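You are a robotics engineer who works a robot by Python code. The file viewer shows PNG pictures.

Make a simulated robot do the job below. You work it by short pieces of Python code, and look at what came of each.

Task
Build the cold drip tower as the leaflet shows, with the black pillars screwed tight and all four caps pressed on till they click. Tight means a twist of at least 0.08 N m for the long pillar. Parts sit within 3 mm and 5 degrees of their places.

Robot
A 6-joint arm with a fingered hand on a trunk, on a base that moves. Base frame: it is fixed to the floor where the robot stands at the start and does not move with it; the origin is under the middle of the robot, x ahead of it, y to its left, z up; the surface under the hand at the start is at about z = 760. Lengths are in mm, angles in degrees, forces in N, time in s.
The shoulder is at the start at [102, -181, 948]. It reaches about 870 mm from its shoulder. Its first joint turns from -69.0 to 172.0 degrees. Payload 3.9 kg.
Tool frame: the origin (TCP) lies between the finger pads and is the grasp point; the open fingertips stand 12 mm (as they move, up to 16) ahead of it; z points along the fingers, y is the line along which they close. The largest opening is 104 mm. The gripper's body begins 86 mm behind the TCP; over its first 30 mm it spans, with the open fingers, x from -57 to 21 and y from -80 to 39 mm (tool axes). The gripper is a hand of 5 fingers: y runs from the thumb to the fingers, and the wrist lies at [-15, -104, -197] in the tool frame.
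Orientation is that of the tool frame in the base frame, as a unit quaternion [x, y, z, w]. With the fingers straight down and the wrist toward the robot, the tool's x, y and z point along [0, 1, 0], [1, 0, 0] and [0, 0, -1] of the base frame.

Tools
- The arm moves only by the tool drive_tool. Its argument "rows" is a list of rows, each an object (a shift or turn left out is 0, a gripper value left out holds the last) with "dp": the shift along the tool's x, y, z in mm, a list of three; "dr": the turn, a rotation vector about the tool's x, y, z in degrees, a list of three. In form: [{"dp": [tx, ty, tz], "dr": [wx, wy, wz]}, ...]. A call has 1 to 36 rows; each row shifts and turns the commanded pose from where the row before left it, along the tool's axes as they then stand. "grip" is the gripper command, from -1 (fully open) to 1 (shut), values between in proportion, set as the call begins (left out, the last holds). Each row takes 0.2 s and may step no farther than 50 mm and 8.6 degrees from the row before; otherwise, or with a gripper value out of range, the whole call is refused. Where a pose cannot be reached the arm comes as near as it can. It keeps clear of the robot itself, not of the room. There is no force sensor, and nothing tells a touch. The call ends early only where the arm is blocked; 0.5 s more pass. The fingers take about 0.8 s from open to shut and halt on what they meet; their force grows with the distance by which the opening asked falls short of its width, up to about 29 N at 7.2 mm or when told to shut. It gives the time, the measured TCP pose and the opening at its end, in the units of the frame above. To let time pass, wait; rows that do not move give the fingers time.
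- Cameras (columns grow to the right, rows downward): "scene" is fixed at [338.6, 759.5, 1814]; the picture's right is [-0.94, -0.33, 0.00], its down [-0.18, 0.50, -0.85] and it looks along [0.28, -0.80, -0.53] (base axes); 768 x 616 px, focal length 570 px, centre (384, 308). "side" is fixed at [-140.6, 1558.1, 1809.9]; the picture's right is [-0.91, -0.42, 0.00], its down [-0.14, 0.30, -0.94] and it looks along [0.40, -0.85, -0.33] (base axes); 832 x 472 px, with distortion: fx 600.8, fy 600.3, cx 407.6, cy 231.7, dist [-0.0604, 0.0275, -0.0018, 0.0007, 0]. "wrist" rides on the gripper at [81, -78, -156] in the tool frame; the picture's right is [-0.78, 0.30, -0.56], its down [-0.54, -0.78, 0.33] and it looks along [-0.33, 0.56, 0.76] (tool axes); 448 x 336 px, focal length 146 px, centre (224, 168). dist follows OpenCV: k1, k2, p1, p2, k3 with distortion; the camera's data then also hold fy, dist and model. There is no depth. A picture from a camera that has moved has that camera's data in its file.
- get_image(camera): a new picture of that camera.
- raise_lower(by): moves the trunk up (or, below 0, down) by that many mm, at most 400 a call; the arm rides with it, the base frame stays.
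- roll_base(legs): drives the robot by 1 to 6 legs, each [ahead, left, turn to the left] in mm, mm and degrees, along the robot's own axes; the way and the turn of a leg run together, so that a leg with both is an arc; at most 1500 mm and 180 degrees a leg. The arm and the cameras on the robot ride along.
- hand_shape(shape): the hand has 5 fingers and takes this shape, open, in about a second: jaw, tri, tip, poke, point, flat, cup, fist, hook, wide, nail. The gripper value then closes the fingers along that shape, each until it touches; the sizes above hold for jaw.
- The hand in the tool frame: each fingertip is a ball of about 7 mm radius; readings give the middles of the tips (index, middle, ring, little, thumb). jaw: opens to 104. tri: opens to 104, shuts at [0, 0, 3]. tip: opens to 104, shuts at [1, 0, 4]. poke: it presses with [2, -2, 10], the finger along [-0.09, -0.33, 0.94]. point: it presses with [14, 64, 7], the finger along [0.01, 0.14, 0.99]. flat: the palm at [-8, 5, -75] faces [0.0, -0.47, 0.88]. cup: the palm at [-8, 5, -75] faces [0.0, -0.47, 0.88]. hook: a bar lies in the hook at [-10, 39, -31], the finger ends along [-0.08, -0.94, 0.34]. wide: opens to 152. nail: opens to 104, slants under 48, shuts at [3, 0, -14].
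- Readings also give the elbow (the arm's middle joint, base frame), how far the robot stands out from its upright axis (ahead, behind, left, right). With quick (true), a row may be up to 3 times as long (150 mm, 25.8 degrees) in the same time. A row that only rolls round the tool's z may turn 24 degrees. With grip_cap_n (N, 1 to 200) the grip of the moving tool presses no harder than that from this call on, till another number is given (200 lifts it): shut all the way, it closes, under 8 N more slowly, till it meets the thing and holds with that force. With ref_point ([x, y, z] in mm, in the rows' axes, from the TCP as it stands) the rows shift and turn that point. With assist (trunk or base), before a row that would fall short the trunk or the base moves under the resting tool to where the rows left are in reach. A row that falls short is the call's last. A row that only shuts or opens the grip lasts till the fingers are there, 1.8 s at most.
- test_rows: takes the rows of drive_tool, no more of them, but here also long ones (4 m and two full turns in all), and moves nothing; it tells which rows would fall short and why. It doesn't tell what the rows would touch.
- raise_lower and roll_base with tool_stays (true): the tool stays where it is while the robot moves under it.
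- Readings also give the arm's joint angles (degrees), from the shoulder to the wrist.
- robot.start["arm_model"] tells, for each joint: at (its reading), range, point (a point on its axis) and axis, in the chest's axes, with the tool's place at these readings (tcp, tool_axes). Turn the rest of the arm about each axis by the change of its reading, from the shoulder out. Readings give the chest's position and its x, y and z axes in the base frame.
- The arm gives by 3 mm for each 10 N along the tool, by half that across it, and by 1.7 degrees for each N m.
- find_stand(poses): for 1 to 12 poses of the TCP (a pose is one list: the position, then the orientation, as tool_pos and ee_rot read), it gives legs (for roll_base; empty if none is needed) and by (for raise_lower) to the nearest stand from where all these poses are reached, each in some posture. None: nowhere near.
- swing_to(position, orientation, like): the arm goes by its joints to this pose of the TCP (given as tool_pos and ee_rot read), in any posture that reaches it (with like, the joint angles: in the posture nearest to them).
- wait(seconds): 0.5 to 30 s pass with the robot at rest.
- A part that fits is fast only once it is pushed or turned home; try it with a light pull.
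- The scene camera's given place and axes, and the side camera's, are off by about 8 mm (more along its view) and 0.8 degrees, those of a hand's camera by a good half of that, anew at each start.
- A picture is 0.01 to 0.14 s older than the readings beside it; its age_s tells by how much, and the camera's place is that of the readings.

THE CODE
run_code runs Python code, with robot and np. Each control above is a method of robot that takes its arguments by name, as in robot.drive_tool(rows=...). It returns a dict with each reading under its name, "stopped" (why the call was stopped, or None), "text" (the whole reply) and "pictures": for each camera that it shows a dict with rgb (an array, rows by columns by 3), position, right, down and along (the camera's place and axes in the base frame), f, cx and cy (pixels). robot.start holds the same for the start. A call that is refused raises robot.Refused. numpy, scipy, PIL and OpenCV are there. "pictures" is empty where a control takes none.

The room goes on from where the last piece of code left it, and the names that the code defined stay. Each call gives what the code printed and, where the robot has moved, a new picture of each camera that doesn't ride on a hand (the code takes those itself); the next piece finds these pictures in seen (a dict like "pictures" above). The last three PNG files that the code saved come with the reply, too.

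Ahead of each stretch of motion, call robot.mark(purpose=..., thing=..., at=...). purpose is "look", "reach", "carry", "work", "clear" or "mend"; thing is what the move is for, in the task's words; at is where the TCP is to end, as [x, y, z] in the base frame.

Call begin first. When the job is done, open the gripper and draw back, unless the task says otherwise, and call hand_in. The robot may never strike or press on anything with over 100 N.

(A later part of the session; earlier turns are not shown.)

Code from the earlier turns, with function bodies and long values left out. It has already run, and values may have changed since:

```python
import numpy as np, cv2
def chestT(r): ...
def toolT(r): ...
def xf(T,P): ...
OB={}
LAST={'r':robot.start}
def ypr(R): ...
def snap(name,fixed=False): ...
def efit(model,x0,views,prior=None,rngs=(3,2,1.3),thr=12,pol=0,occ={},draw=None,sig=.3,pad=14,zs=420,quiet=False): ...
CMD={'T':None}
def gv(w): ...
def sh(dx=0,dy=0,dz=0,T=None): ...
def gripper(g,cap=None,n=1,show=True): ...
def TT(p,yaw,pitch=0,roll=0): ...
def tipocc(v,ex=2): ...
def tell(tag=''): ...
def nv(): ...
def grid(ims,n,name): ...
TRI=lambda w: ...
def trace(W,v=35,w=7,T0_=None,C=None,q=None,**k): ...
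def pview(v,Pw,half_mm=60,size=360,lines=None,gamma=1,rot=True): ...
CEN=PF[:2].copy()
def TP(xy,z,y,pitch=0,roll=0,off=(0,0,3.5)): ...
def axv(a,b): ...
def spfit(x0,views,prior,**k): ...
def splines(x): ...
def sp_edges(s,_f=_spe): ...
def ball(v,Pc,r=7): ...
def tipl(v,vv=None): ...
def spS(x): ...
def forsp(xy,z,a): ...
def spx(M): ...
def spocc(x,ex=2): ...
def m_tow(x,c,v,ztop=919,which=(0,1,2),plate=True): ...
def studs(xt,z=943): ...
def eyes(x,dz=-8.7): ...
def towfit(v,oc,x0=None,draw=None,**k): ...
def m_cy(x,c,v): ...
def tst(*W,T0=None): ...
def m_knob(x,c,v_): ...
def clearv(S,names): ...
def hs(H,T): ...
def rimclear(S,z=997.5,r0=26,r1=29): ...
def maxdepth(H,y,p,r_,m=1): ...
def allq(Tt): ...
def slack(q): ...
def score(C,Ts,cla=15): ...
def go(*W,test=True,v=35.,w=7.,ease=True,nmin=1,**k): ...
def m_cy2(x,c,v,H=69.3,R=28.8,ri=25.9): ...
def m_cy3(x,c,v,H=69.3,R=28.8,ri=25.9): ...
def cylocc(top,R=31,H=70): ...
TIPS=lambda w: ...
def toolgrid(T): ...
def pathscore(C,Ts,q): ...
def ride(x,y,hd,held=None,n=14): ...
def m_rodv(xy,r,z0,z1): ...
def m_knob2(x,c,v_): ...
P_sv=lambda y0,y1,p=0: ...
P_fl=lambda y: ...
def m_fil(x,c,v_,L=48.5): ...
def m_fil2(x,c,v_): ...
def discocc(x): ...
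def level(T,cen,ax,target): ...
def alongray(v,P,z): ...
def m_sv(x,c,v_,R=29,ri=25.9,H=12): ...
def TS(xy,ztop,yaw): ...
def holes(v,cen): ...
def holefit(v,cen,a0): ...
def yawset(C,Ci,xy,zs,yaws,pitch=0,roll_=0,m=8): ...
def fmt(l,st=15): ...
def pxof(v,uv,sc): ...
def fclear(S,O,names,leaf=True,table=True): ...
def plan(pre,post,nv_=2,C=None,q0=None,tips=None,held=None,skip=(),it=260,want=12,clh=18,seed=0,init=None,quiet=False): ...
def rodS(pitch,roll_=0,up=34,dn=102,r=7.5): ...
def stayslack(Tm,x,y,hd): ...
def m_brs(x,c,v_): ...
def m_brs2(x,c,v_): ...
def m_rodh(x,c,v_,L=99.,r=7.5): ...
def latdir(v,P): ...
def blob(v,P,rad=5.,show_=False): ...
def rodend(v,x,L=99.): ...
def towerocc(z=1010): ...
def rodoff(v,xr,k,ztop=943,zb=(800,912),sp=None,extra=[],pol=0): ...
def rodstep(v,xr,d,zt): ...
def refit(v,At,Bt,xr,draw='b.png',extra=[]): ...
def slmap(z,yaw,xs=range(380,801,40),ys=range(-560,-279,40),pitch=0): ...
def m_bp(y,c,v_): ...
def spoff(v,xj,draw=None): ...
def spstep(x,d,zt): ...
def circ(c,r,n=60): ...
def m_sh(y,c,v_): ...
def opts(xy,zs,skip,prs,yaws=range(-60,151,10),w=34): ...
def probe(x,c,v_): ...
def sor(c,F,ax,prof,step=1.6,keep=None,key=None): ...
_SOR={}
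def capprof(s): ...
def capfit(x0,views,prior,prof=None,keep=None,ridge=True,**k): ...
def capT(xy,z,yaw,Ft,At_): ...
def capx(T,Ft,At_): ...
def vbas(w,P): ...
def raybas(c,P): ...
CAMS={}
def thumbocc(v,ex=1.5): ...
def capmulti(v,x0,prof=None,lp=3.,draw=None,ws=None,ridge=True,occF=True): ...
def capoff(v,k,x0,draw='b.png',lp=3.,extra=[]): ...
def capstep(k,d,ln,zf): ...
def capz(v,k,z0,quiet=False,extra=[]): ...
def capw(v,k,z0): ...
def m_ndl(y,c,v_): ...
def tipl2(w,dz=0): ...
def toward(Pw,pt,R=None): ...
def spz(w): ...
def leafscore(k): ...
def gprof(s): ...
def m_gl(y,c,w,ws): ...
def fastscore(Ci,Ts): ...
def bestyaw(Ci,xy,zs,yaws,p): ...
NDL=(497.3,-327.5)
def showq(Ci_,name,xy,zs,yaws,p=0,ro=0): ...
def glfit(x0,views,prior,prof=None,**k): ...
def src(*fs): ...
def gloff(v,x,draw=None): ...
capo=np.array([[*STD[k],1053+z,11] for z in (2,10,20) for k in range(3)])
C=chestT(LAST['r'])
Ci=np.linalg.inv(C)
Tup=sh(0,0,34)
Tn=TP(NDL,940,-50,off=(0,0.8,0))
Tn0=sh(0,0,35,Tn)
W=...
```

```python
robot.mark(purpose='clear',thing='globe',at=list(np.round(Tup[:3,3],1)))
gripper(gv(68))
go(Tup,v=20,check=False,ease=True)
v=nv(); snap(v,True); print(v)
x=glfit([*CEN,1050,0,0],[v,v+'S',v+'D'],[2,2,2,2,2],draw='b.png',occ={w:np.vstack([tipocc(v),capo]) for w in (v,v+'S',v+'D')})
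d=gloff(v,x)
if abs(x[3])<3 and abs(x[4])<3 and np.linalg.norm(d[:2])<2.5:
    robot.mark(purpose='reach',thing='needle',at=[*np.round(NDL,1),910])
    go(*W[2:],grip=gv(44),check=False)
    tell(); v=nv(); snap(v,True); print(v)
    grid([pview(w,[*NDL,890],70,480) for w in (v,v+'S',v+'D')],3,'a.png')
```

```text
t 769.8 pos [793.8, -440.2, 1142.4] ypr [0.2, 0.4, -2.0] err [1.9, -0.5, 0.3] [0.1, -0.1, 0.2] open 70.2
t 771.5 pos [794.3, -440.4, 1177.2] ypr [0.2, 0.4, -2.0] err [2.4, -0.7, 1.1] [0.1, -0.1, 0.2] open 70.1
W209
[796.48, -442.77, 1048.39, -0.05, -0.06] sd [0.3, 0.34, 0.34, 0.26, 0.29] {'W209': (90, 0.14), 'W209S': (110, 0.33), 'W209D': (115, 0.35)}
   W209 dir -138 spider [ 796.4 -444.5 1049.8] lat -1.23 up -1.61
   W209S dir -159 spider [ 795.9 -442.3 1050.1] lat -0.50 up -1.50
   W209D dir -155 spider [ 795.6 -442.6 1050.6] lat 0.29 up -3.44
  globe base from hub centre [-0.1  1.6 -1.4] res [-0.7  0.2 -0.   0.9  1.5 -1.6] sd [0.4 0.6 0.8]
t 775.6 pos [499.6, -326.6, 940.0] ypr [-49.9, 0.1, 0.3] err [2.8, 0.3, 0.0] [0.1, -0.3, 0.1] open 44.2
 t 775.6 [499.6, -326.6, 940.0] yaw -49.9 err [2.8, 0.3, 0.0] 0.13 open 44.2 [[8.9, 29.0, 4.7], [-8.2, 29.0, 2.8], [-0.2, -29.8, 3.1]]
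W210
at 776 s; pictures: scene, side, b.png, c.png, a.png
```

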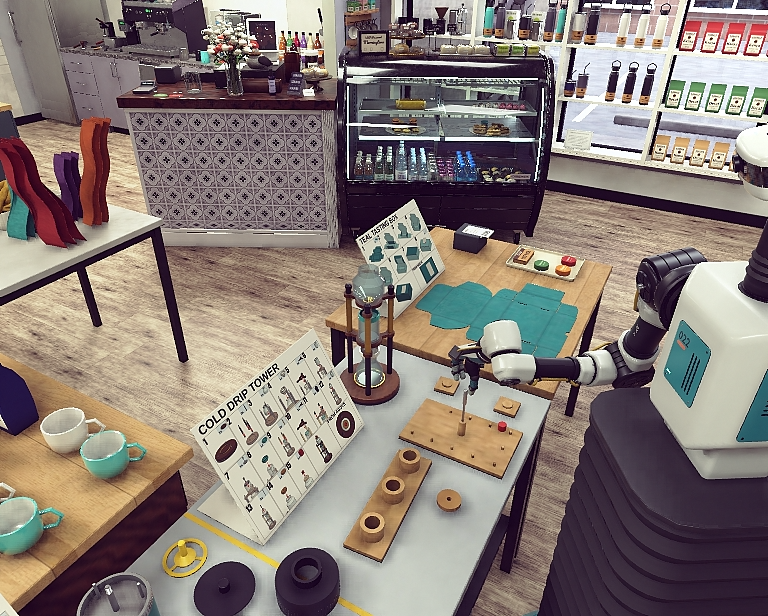

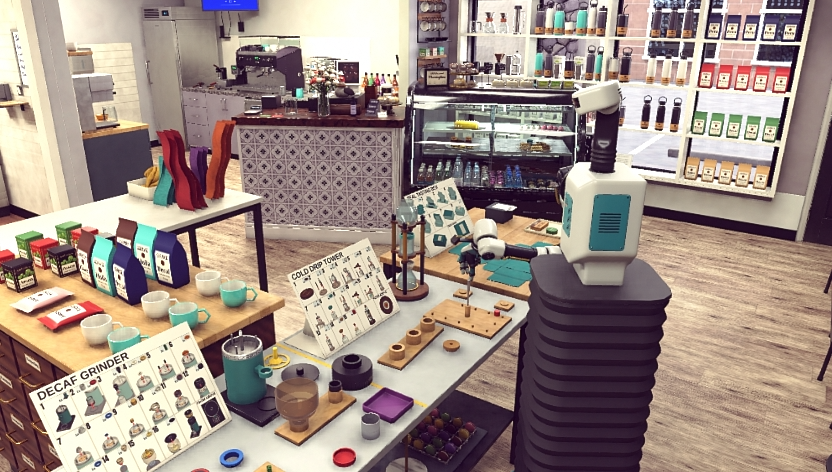

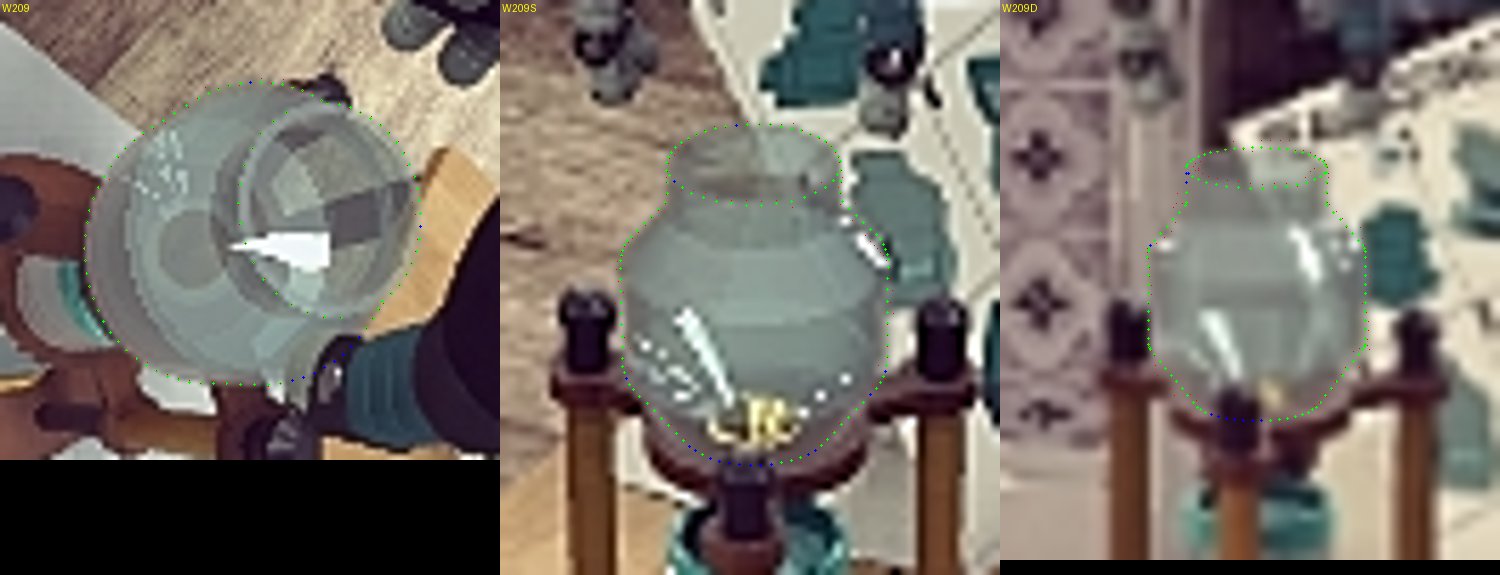

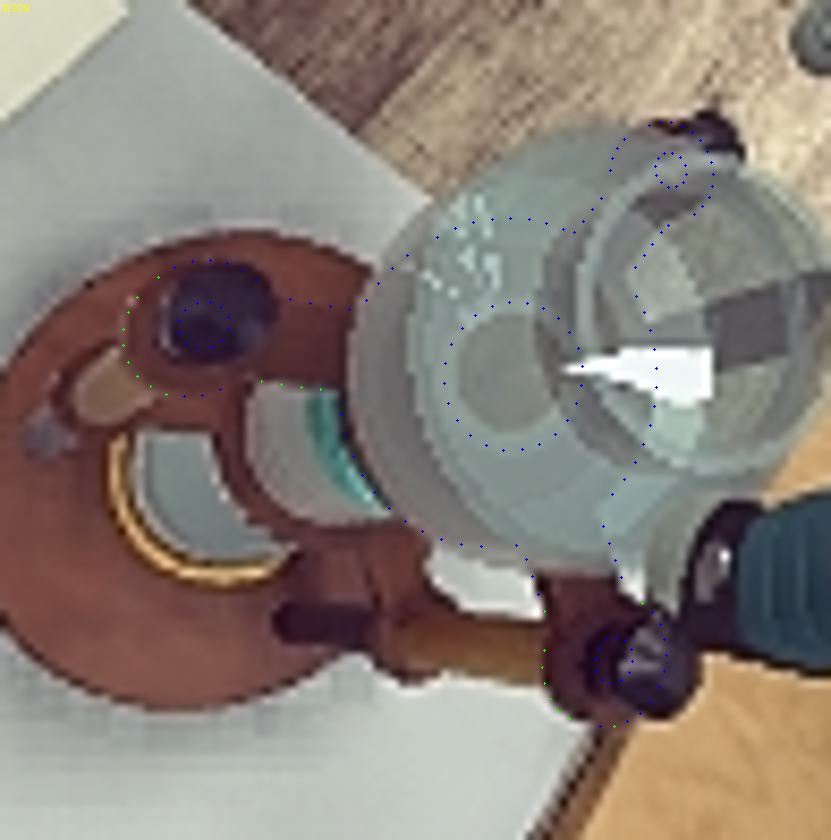

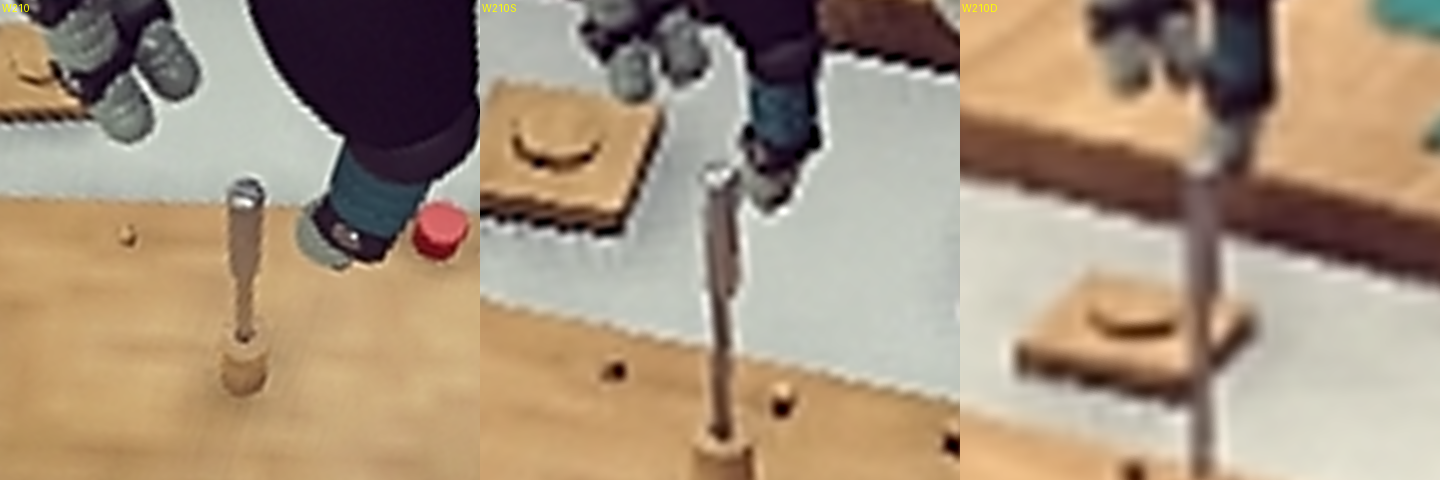

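```python
def NPf(z1=-50,z2=-46,r1=2.9,r2=4.9,L=98,ch=2.): return [(r1,-L),(r1,z1),(r2,z2),(r2,-ch),(r2-ch,0)]
def ndfit(x0,views,prior,prof=None,keep=None,**k):
    _SOR.clear(); pf=NP if prof is None else prof
    def m(y,c,w): CAMS[w]=c; return [sor(c,np.array(y[:3]),axv(y[3],y[4]),pf,step=2.,key=w,keep=keep)]
    return efit(m,x0,views,prior=prior,thr=k.pop('thr',6),**k)
NP=NPf()
kp=lambda z:z>-96
for w in ['W166','W163','W192']:
    _SOR.clear()
    def m(y,c,w_): return [sor(c,np.array(y[:3]),axv(y[3],y[4]),NPf(y[5],y[6],y[7],y[8]),step=1.5,key=w_,keep=kp)]
    y=efit(m,[*NDL,916,0,0,-50,-46,2.9,4.9],[w,v+'S',v+'D'],prior=[2,2,2,2,2,4,4,.5,.5],thr=6,occ={v+'S':tipocc(v),v+'D':tipocc(v),w:tipocc(w)},draw='c.png' if w=='W166' else None)
x=ndfit([*NDL,916,0,0],[v,v+'S',v+'D'],[2,2,2,2,2],keep=kp,draw='b.png',occ={w:tipocc(v) for w in (v,v+'S',v+'D')})
print(xf(np.linalg.inv(toolT(LAST['r'])),x[:3]))
```

```text
[496.72, -327.6, 915.97, 0.0, 0.04, -48.11, -41.7, 2.9, 4.88] sd [0.16, 0.4, 0.22, 0.17, 0.42, 1.37, 1.55, 0.04, 0.04] {'W166': (132, 0.11), 'W210S': (103, 0.15), 'W210D': (116, 0.14)}
[497.21, -329.57, 916.03, 0.03, 0.33, -50.41, -44.54, 2.92, 4.94] sd [0.13, 0.48, 0.39, 0.14, 0.5, 2.0, 0.75, 0.06, 0.04] {'W163': (108, 0.13), 'W210S': (103, 0.18), 'W210D': (114, 0.1)}
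[497.1, -328.73, 917.83, 0.03, 0.35, -49.12, -45.91, 2.84, 4.79] sd [0.15, 0.4, 0.22, 0.16, 0.43, 1.84, 2.58, 0.07, 0.04] {'W192': (124, 0.08), 'W210S': (103, 0.19), 'W210D': (113, 0.16)}
[496.08, -325.38, 920.09, -0.05, 0.39] sd [0.17, 0.69, 0.9, 0.19, 0.74] {'W210': (60, 0.16), 'W210S': (79, 0.18), 'W210D': (84, 0.1)}
[-2.  -3.2 19.9]
at 776 s; pictures: c.png, b.png
```

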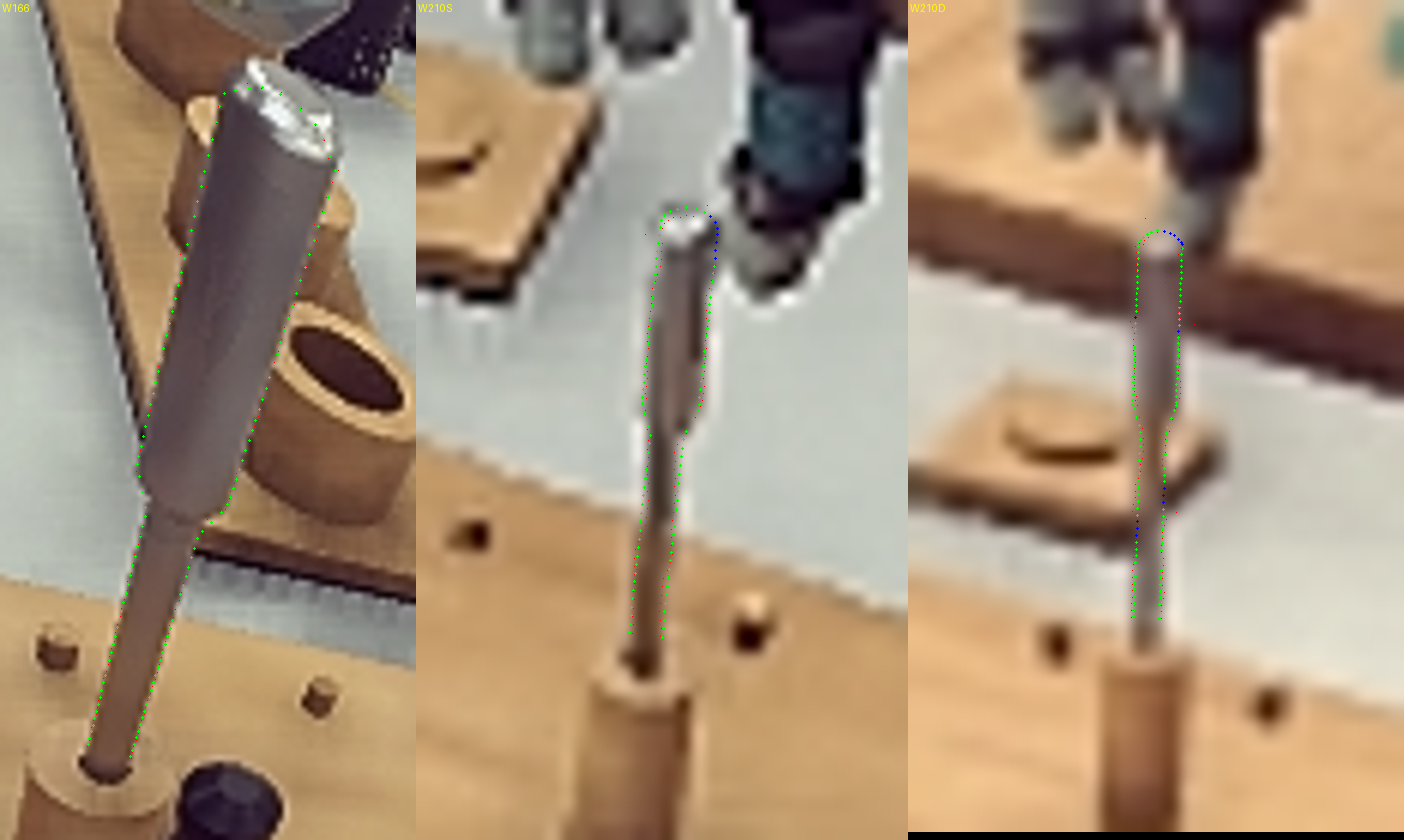

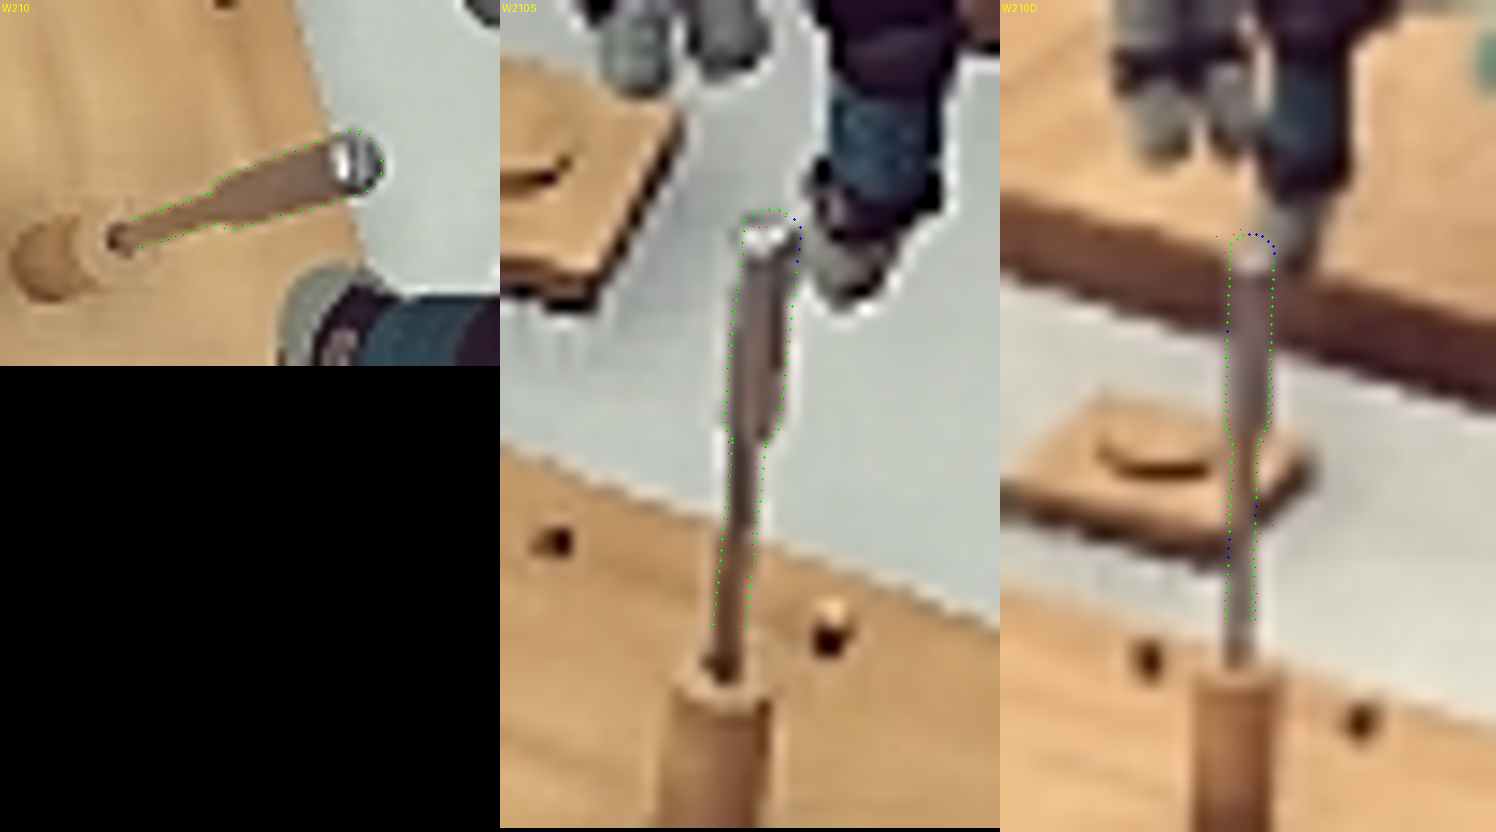

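```python
NP=NPf(-51,-45.5,2.9,4.9,ch=2.2)
x=ndfit([*NDL,917.5,0,0],[v],[3,3,.3,.3,.3],keep=kp,occ={v:tipocc(v)})
print(xf(np.linalg.inv(toolT(LAST['r'])),x[:3]))
x2=ndfit([*NDL,917.5,0,0],[v,v+'S',v+'D'],[3,3,.3,.5,.5],keep=kp,occ={w:tipocc(v) for w in (v,v+'S',v+'D')})
print(xf(np.linalg.inv(toolT(LAST['r'])),x2[:3]))
Tg=toward(x[:3],[0.2,-0.5,-5.5]); print(Tg[:3,3]-CMD['T'][:3,3])
go(sh(0,0,14,Tg),Tg,grip=gv(24),v=12,check=False)
tell(); v=nv(); snap(v,True); print(v)
x=ndfit(x,[v],[3,3,.3,.3,.3],keep=kp,occ={v:tipocc(v)},draw='b.png')
print(xf(np.linalg.inv(toolT(LAST['r'])),x[:3]))
grid([pview(w,[*NDL,905],35,480,lines=tipl2(w,-1.8)) for w in (v,v+'S',v+'D')],3,'a.png')
```

```text
[495.76, -327.39, 917.43, 0.0, 0.14] sd [0.18, 0.46, 0.46, 0.21, 0.46] {'W210': (56, 0.06)}
[-3.6 -1.9 22.5]
[496.03, -325.76, 919.67, -0.1, 0.11] sd [0.17, 0.62, 0.94, 0.19, 0.56] {'W210': (56, 0.16), 'W210S': (77, 0.18), 'W210D': (82, 0.08)}
[-2.3 -3.  20.3]
[ -3.6  -1.3 -28.1]
t 776.9 pos [495.3, -327.5, 912.0] ypr [-49.9, 0.1, 0.3] err [2.2, 0.7, 0.1] [0.1, -0.3, 0.1] open 23.1
 t 776.9 [495.3, -327.5, 912.0] yaw -49.9 err [2.2, 0.7, 0.1] 0.13 open 23.1 [[8.5, 17.8, 2.8], [-8.9, 15.9, 2.4], [0.2, -15.0, 1.9]]
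W211
[495.85, -328.42, 917.37, 0.14, 0.32] sd [0.18, 0.57, 0.46, 0.19, 0.51] {'W211': (54, 0.06)}
[-0.1  1.1 -5.4]
at 777 s; pictures: scene, side, b.png, a.png
```

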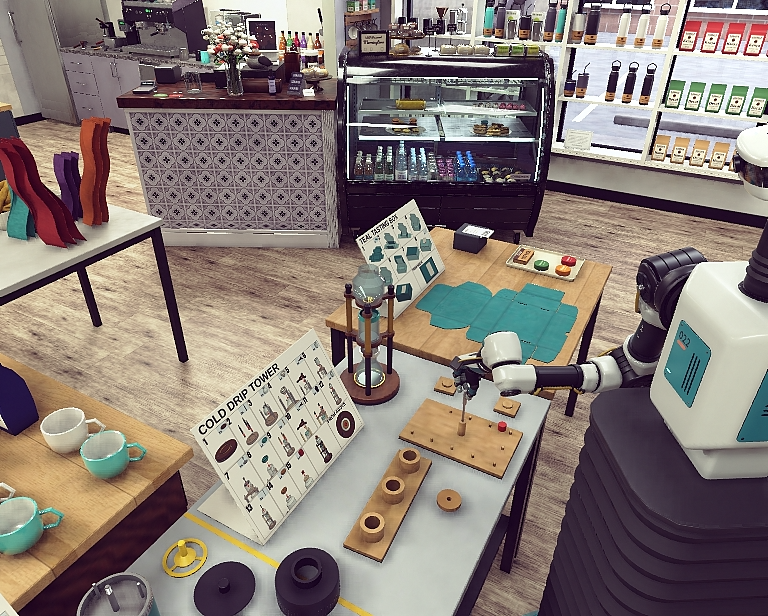

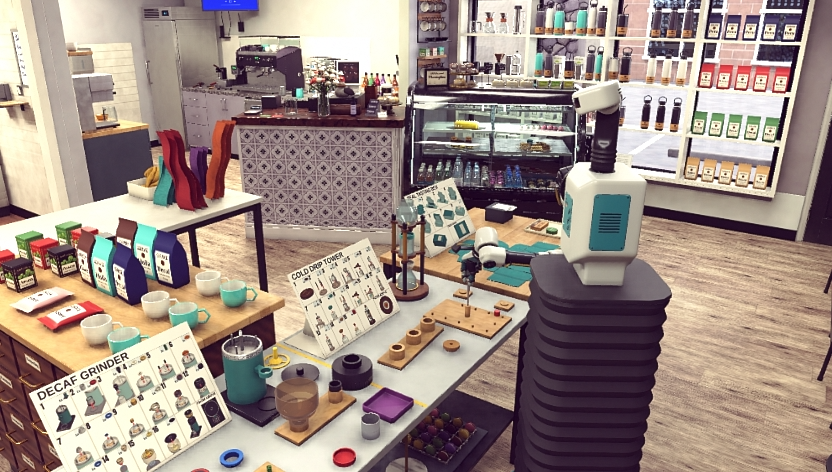

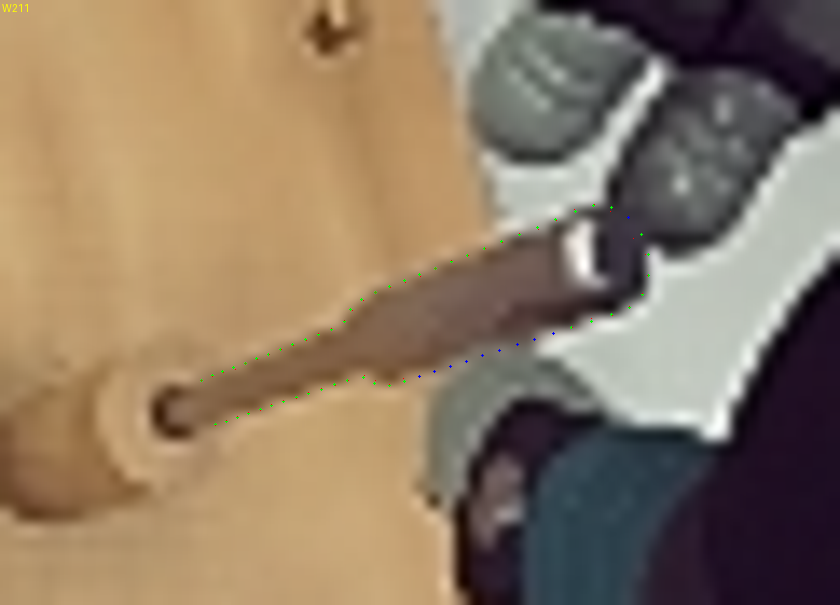

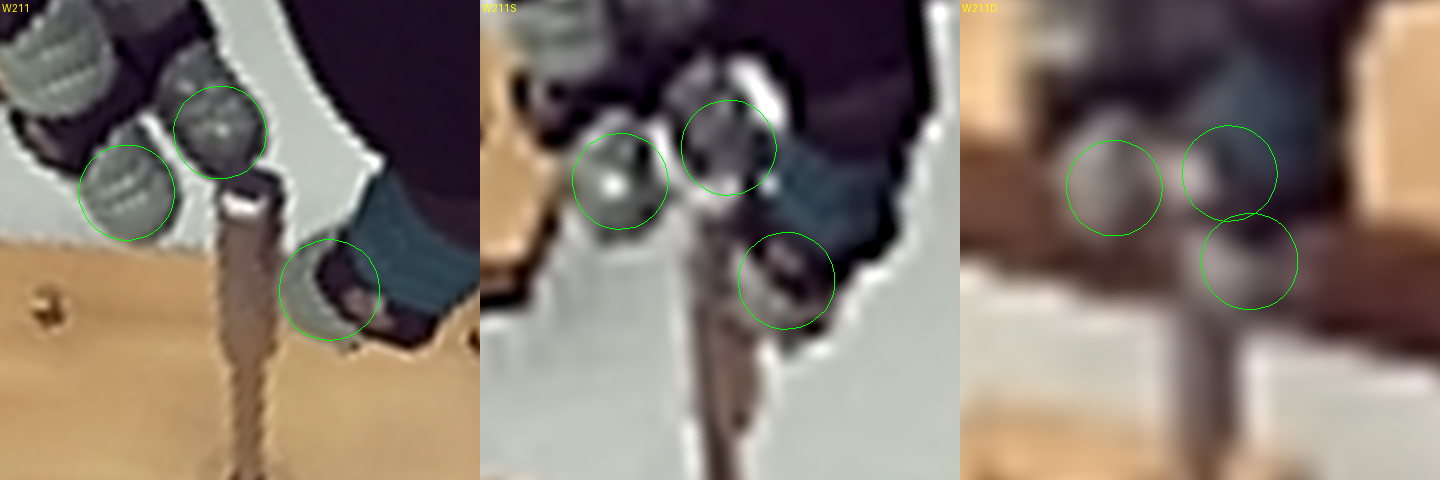

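```python
gripper(1,7)
tell(); v=nv(); snap(v,True); print(v)
x=ndfit(x,[v],[3,3,.3,1,1],keep=kp,occ={v:tipocc(v)},draw='b.png')
print(xf(np.linalg.inv(toolT(LAST['r'])),x[:3]))
grid([pview(w,[*NDL,905],35,480,lines=tipl2(w,-1.8)) for w in (v,v+'S',v+'D')],3,'a.png')
```

```text
t 778.3 pos [495.5, -327.5, 912.0] ypr [-49.9, 0.1, 0.3] err [2.4, 0.7, 0.1] [0.1, -0.3, 0.1] open 3.7
 t 778.3 [495.5, -327.5, 912.0] yaw -49.9 err [2.4, 0.7, 0.1] 0.13 open 3.7 [[9.4, 4.3, 4.7], [-9.2, 6.9, 3.2], [0.2, -9.9, 2.2]]
W212
[495.07, -329.4, 917.36, -0.12, 0.6] sd [0.45, 0.71, 0.45, 0.42, 0.96] {'W212': (42, 0.06)}
[-1.5  1.2 -5.4]
at 778 s; pictures: scene, side, b.png, a.png
```

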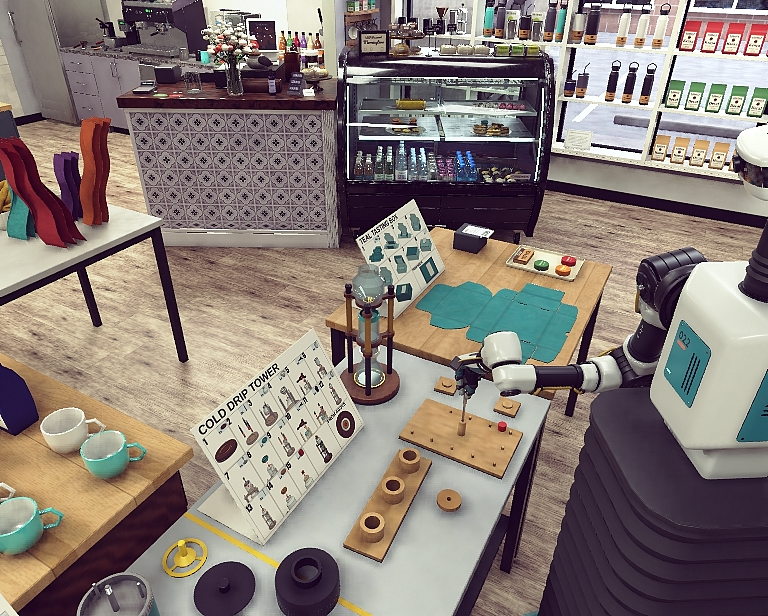

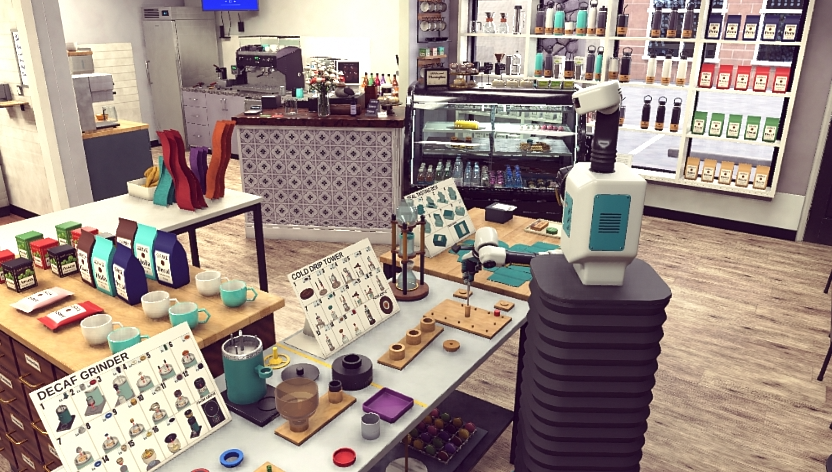

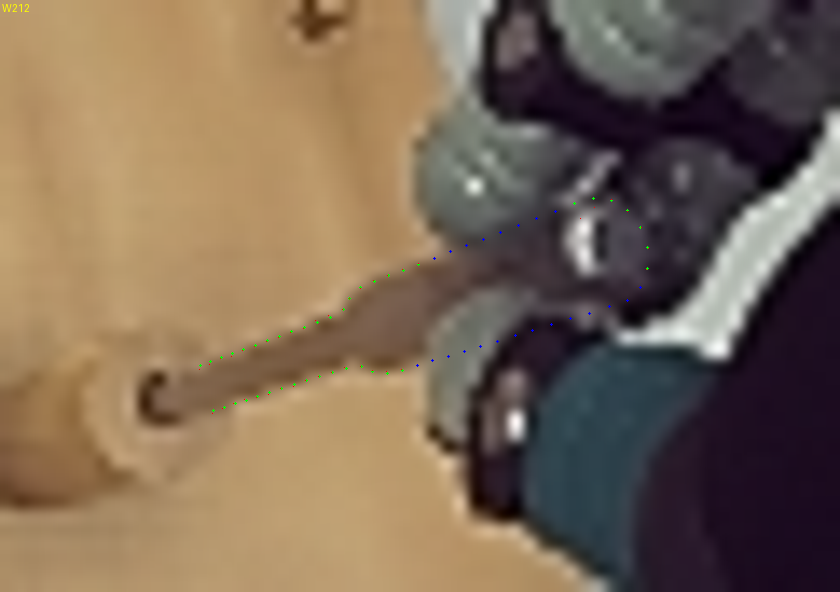

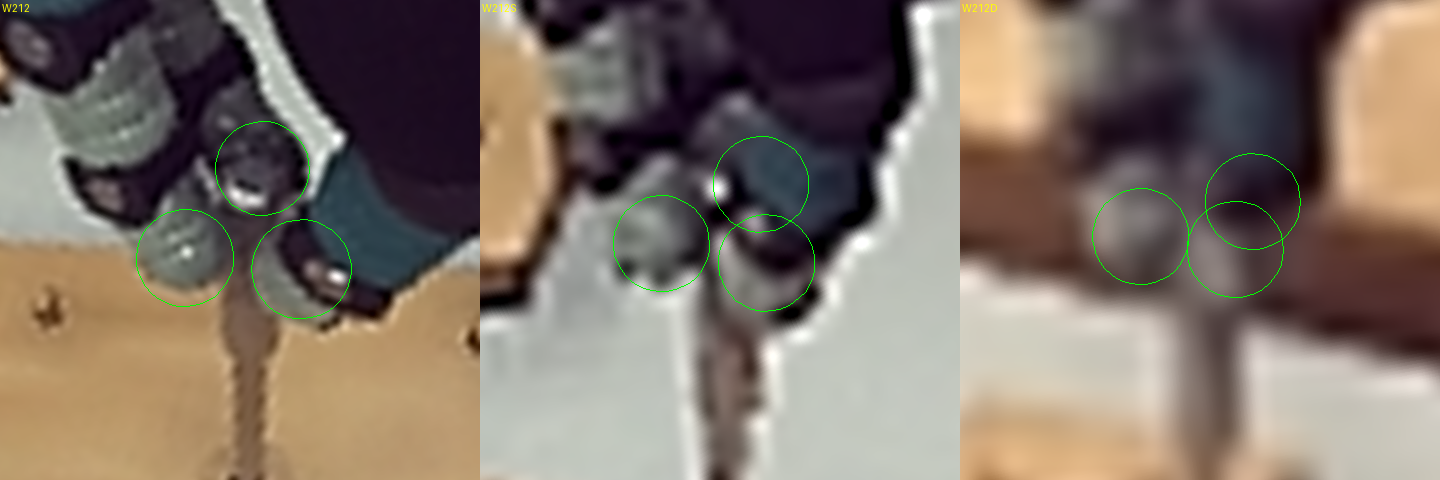

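```python
robot.mark(purpose='carry',thing='needle',at=[795,-442,1165])
OB.pop('needle')
T=toolT(LAST['r']); Ti=np.linalg.inv(T); Ft=xf(Ti,x[:3]); At_=Ti[:3,:3]@axv(0,0)
go(sh(0,0,12),sh(0,0,58),v=14,check=False)
tell(); v=nv(); snap(v,True); print(v)
T=toolT(LAST['r']); x0=capx(T,Ft,At_); print(x0)
grid([pview(w,x0[:3]-[0,0,85],100,500) for w in (v,v+'S',v+'D')],3,'a.png')
```

```text
t 779.8 pos [494.8, -327.2, 969.2] ypr [-50.0, -0.0, -0.1] err [1.7, 1.0, -0.7] [-0.0, 0.1, -0.0] open 3.8
 t 779.8 [494.8, -327.2, 969.2] yaw -50.0 err [1.7, 1.0, -0.7] -0.01 open 3.8 [[8.0, 5.4, 4.3], [-9.2, 6.9, 3.2], [0.2, -9.9, 2.2]]
W213
[ 494.4 -329.1  974.6    0.4    0.2]
at 780 s; pictures: scene, side, a.png
```

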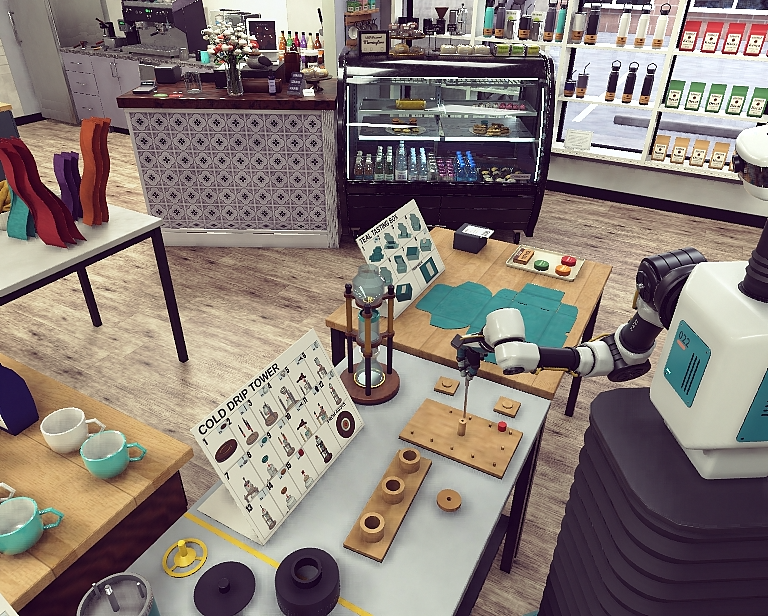

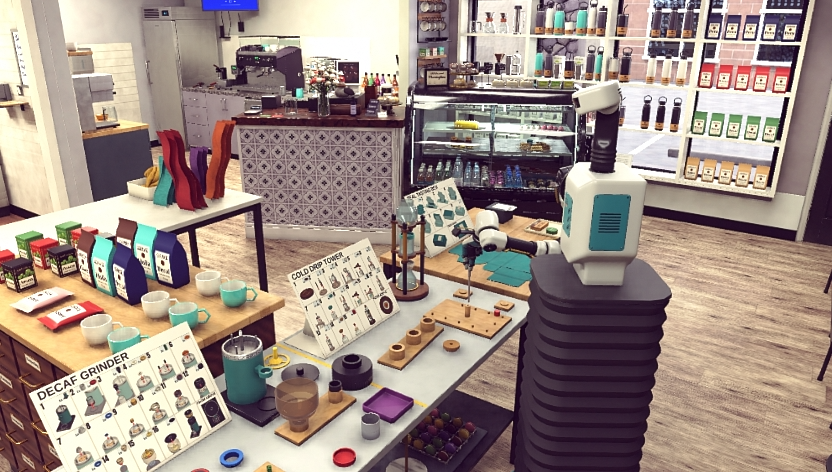

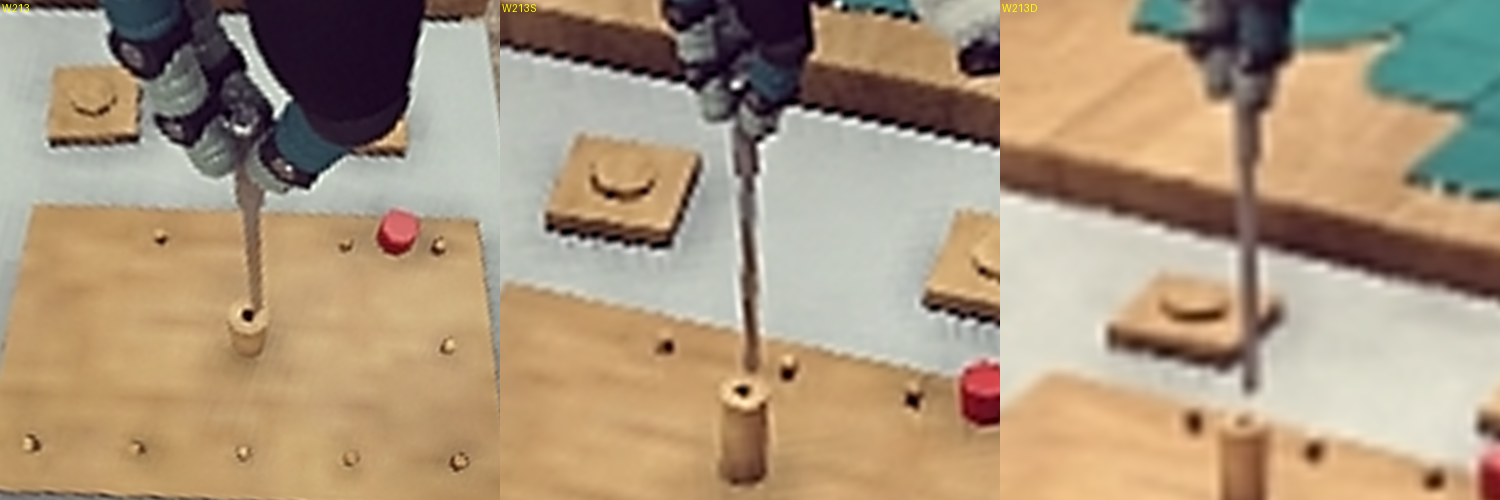

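```python
def NPL(L,tp=3.,rt=1.5): return [(rt,-L),(2.9,-L+tp),(2.9,-51),(4.9,-45.5),(4.9,-2.2),(2.7,0)]
for ws in ([v,v+'S',v+'D'],[v],[v+'S',v+'D']):
    _SOR.clear()
    def m(y,c,w_): return [sor(c,np.array(y[:3]),axv(y[3],y[4]),NPL(y[5]),step=1.5,key=w_)]
    y=efit(m,[*x0[:3],1.8,0.5,148],ws,prior=[1.5,1.5,.5,3,3,4],thr=5,rngs=(3,2,1.3),occ={w:tipocc(v) for w in ws},draw='b.png' if len(ws)==3 else None)
    if len(ws)==3: xn=y
B=xn[:3]-axv(xn[3],xn[4])*xn[5]; print(B)
grid([pview(w,B+[0,0,5],20,400) for w in (v,v+'S',v+'D')],3,'a.png')
```

```text
[495.8, -327.47, 978.06, 1.46, -1.93, 147.65] sd [0.2, 0.87, 1.0, 0.13, 0.57, 1.46] {'W213': (105, 0.18), 'W213S': (148, 0.29), 'W213D': (157, 0.17)}
[495.41, -330.25, 974.56, 1.67, -0.44, 154.79] sd [0.25, 0.86, 0.73, 0.17, 1.12, 7.06] {'W213': (101, 0.07)}
[496.71, -330.6, 974.57, 1.24, -0.92, 149.1] sd [0.33, 1.21, 0.66, 0.24, 0.95, 1.8] {'W213S': (144, 0.18), 'W213D': (157, 0.09)}
[ 492.  -322.5  830.5]
at 780 s; pictures: b.png, a.png
```

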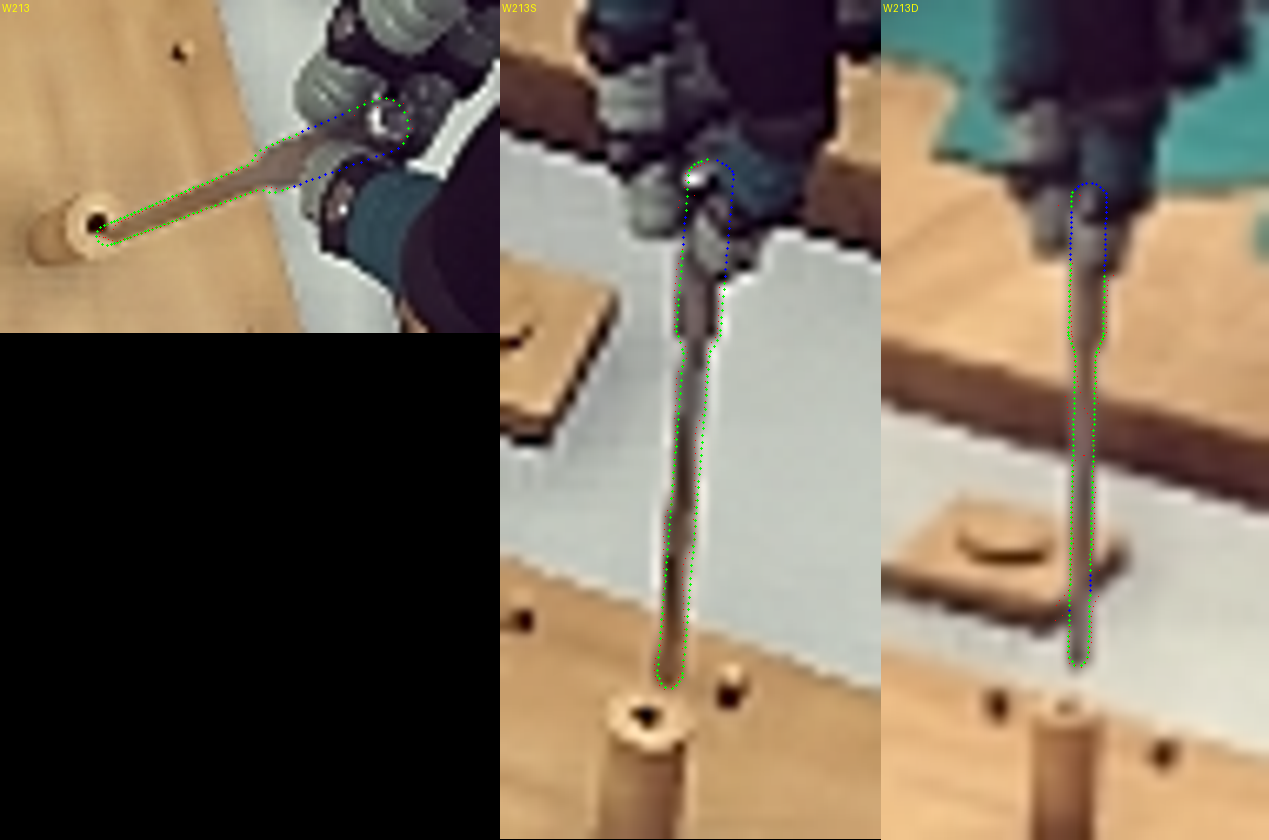

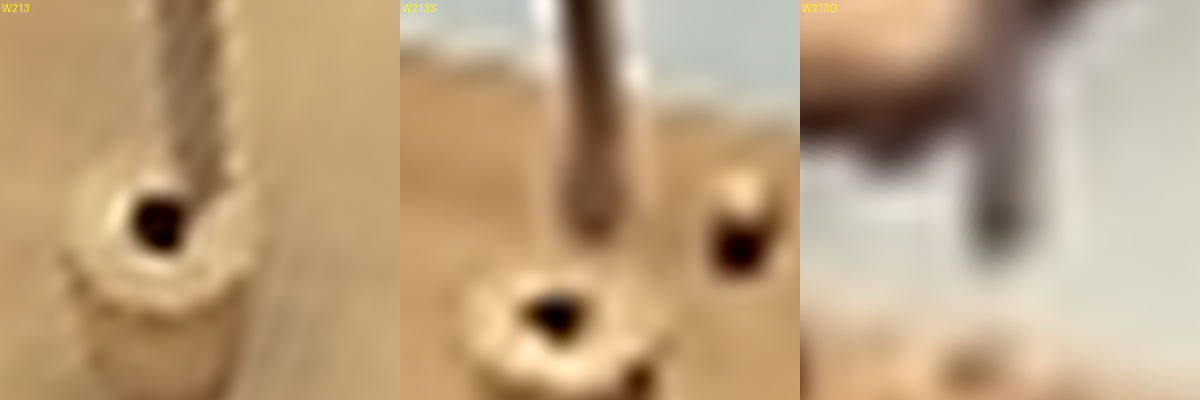

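```python
NP=NPL(149)
x=ndfit([495.4,-330,974.6,1.6,-.8],[v],[1.5,1.5,.3,3,3],occ={v:tipocc(v)},thr=5)
T=toolT(LAST['r']); Ti=np.linalg.inv(T); Ft=xf(Ti,x[:3]); At_=Ti[:3,:3]@axv(x[3],x[4]); print(Ft,At_)
held=np.array([[*(Ft-At_*z),4.] for z in range(10,150,12)]+[[*(Ft-At_*147),3.]])
GC=np.array([796.0,-442.4])
OB['globe']=[*GC,42.,1110.]; OB['globeN']=[*GC,27.,1143.5]
Th=capT(GC,1143+12+149,0,Ft,At_); print(Th[:3,3],ypr(Th[:3,:3]))
W=plan([CMD['T']],[Th],3,held=held,q0=np.array(LAST['r']['joint angles']),init=[[580,-330,1020,-45],[680,-370,1200,-25],[745,-410,1315,-8]],clh=22,it=350,want=14)
print(trace(W[1:],held=held))
```

```text
[495.37, -330.68, 974.57, 1.6, -1.28] sd [0.27, 0.63, 0.45, 0.18, 0.42] {'W213': (81, 0.08)}
[-1.8  3.  -5.4] [ 0.  0. -1.]
[ 793.2 -440.6 1298.5] [-0.   2.   0.3]
plan [[606, -352, 1040, -28], [726, -411, 1235, -9], [760, -435, 1301, 0]] [np.float64(18.3), np.float64(12.4), (10.5, 'globeN'), np.int64(13)]
sim: n 16 ik True margin 12 elbow 52 arm 223 globeN hand 50 globeN held 10 globeN qend [76.0, 43.0, 0.0, 52.0, 19.0, -93.0, -8.0]
   [(33, 126, -103), (47, 123, -95), (59, 118, -87), (66, 113, -83), (63, 106, -88), (57, 95, -95), (51, 81, -100), (43, 57, -95)]
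(np.True_, np.float64(222.8070338258281), np.float64(49.96259226607148), array([ 76.5,  42.5,   0. ,  51.5,  19.4, -92.5,  -8.3]))
at 780 s; pictures: none, as the robot has not moved
```

```python
W=[TT((606,-352,1040),-32),TT((715,-405,1245),-12,1),TT((762,-430,1312),-3,2),sh(0,0,2,Th)]
print(trace(W,held=held))
go(*W,v=32,w=6,check=False)
tell(); v=nv(); snap(v,True); print(v)
T=toolT(LAST['r']); x0=capx(T,Ft,At_); print(x0)
grid([pview(w,[*GC,1180],135,500) for w in (v,v+'S',v+'D')],3,'a.png')
```

```text
sim: n 16 ik True margin 12 elbow 51 arm 226 globeN hand 64 globeN held 12 globeN qend [77.0, 42.0, 0.0, 51.0, 19.0, -93.0, -9.0]
   [(32, 126, -103), (44, 122, -98), (55, 117, -92), (63, 113, -89), (63, 108, -92), (57, 97, -99), (49, 82, -103), (43, 56, -95)]
(np.True_, np.float64(226.02234302201407), np.float64(63.638403554939046), array([ 77. ,  42.4,   0. ,  51.2,  19.1, -92.6,  -8.5]))
t 784.4 pos [794.8, -440.2, 1301.6] ypr [-0.3, 2.1, 0.3] err [1.6, 0.4, 1.1] [0.0, -0.1, -0.3] open 3.8
 t 784.4 [794.8, -440.2, 1301.6] yaw -0.3 err [1.6, 0.4, 1.1] -0.32 open 3.8 [[8.4, 4.5, 3.9], [-9.3, 5.9, 3.1], [0.2, -9.9, 2.2]]
W214
[ 797.6 -442.1 1307.1   -0.1   -0. ]
at 784 s; pictures: scene, side, a.png
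```

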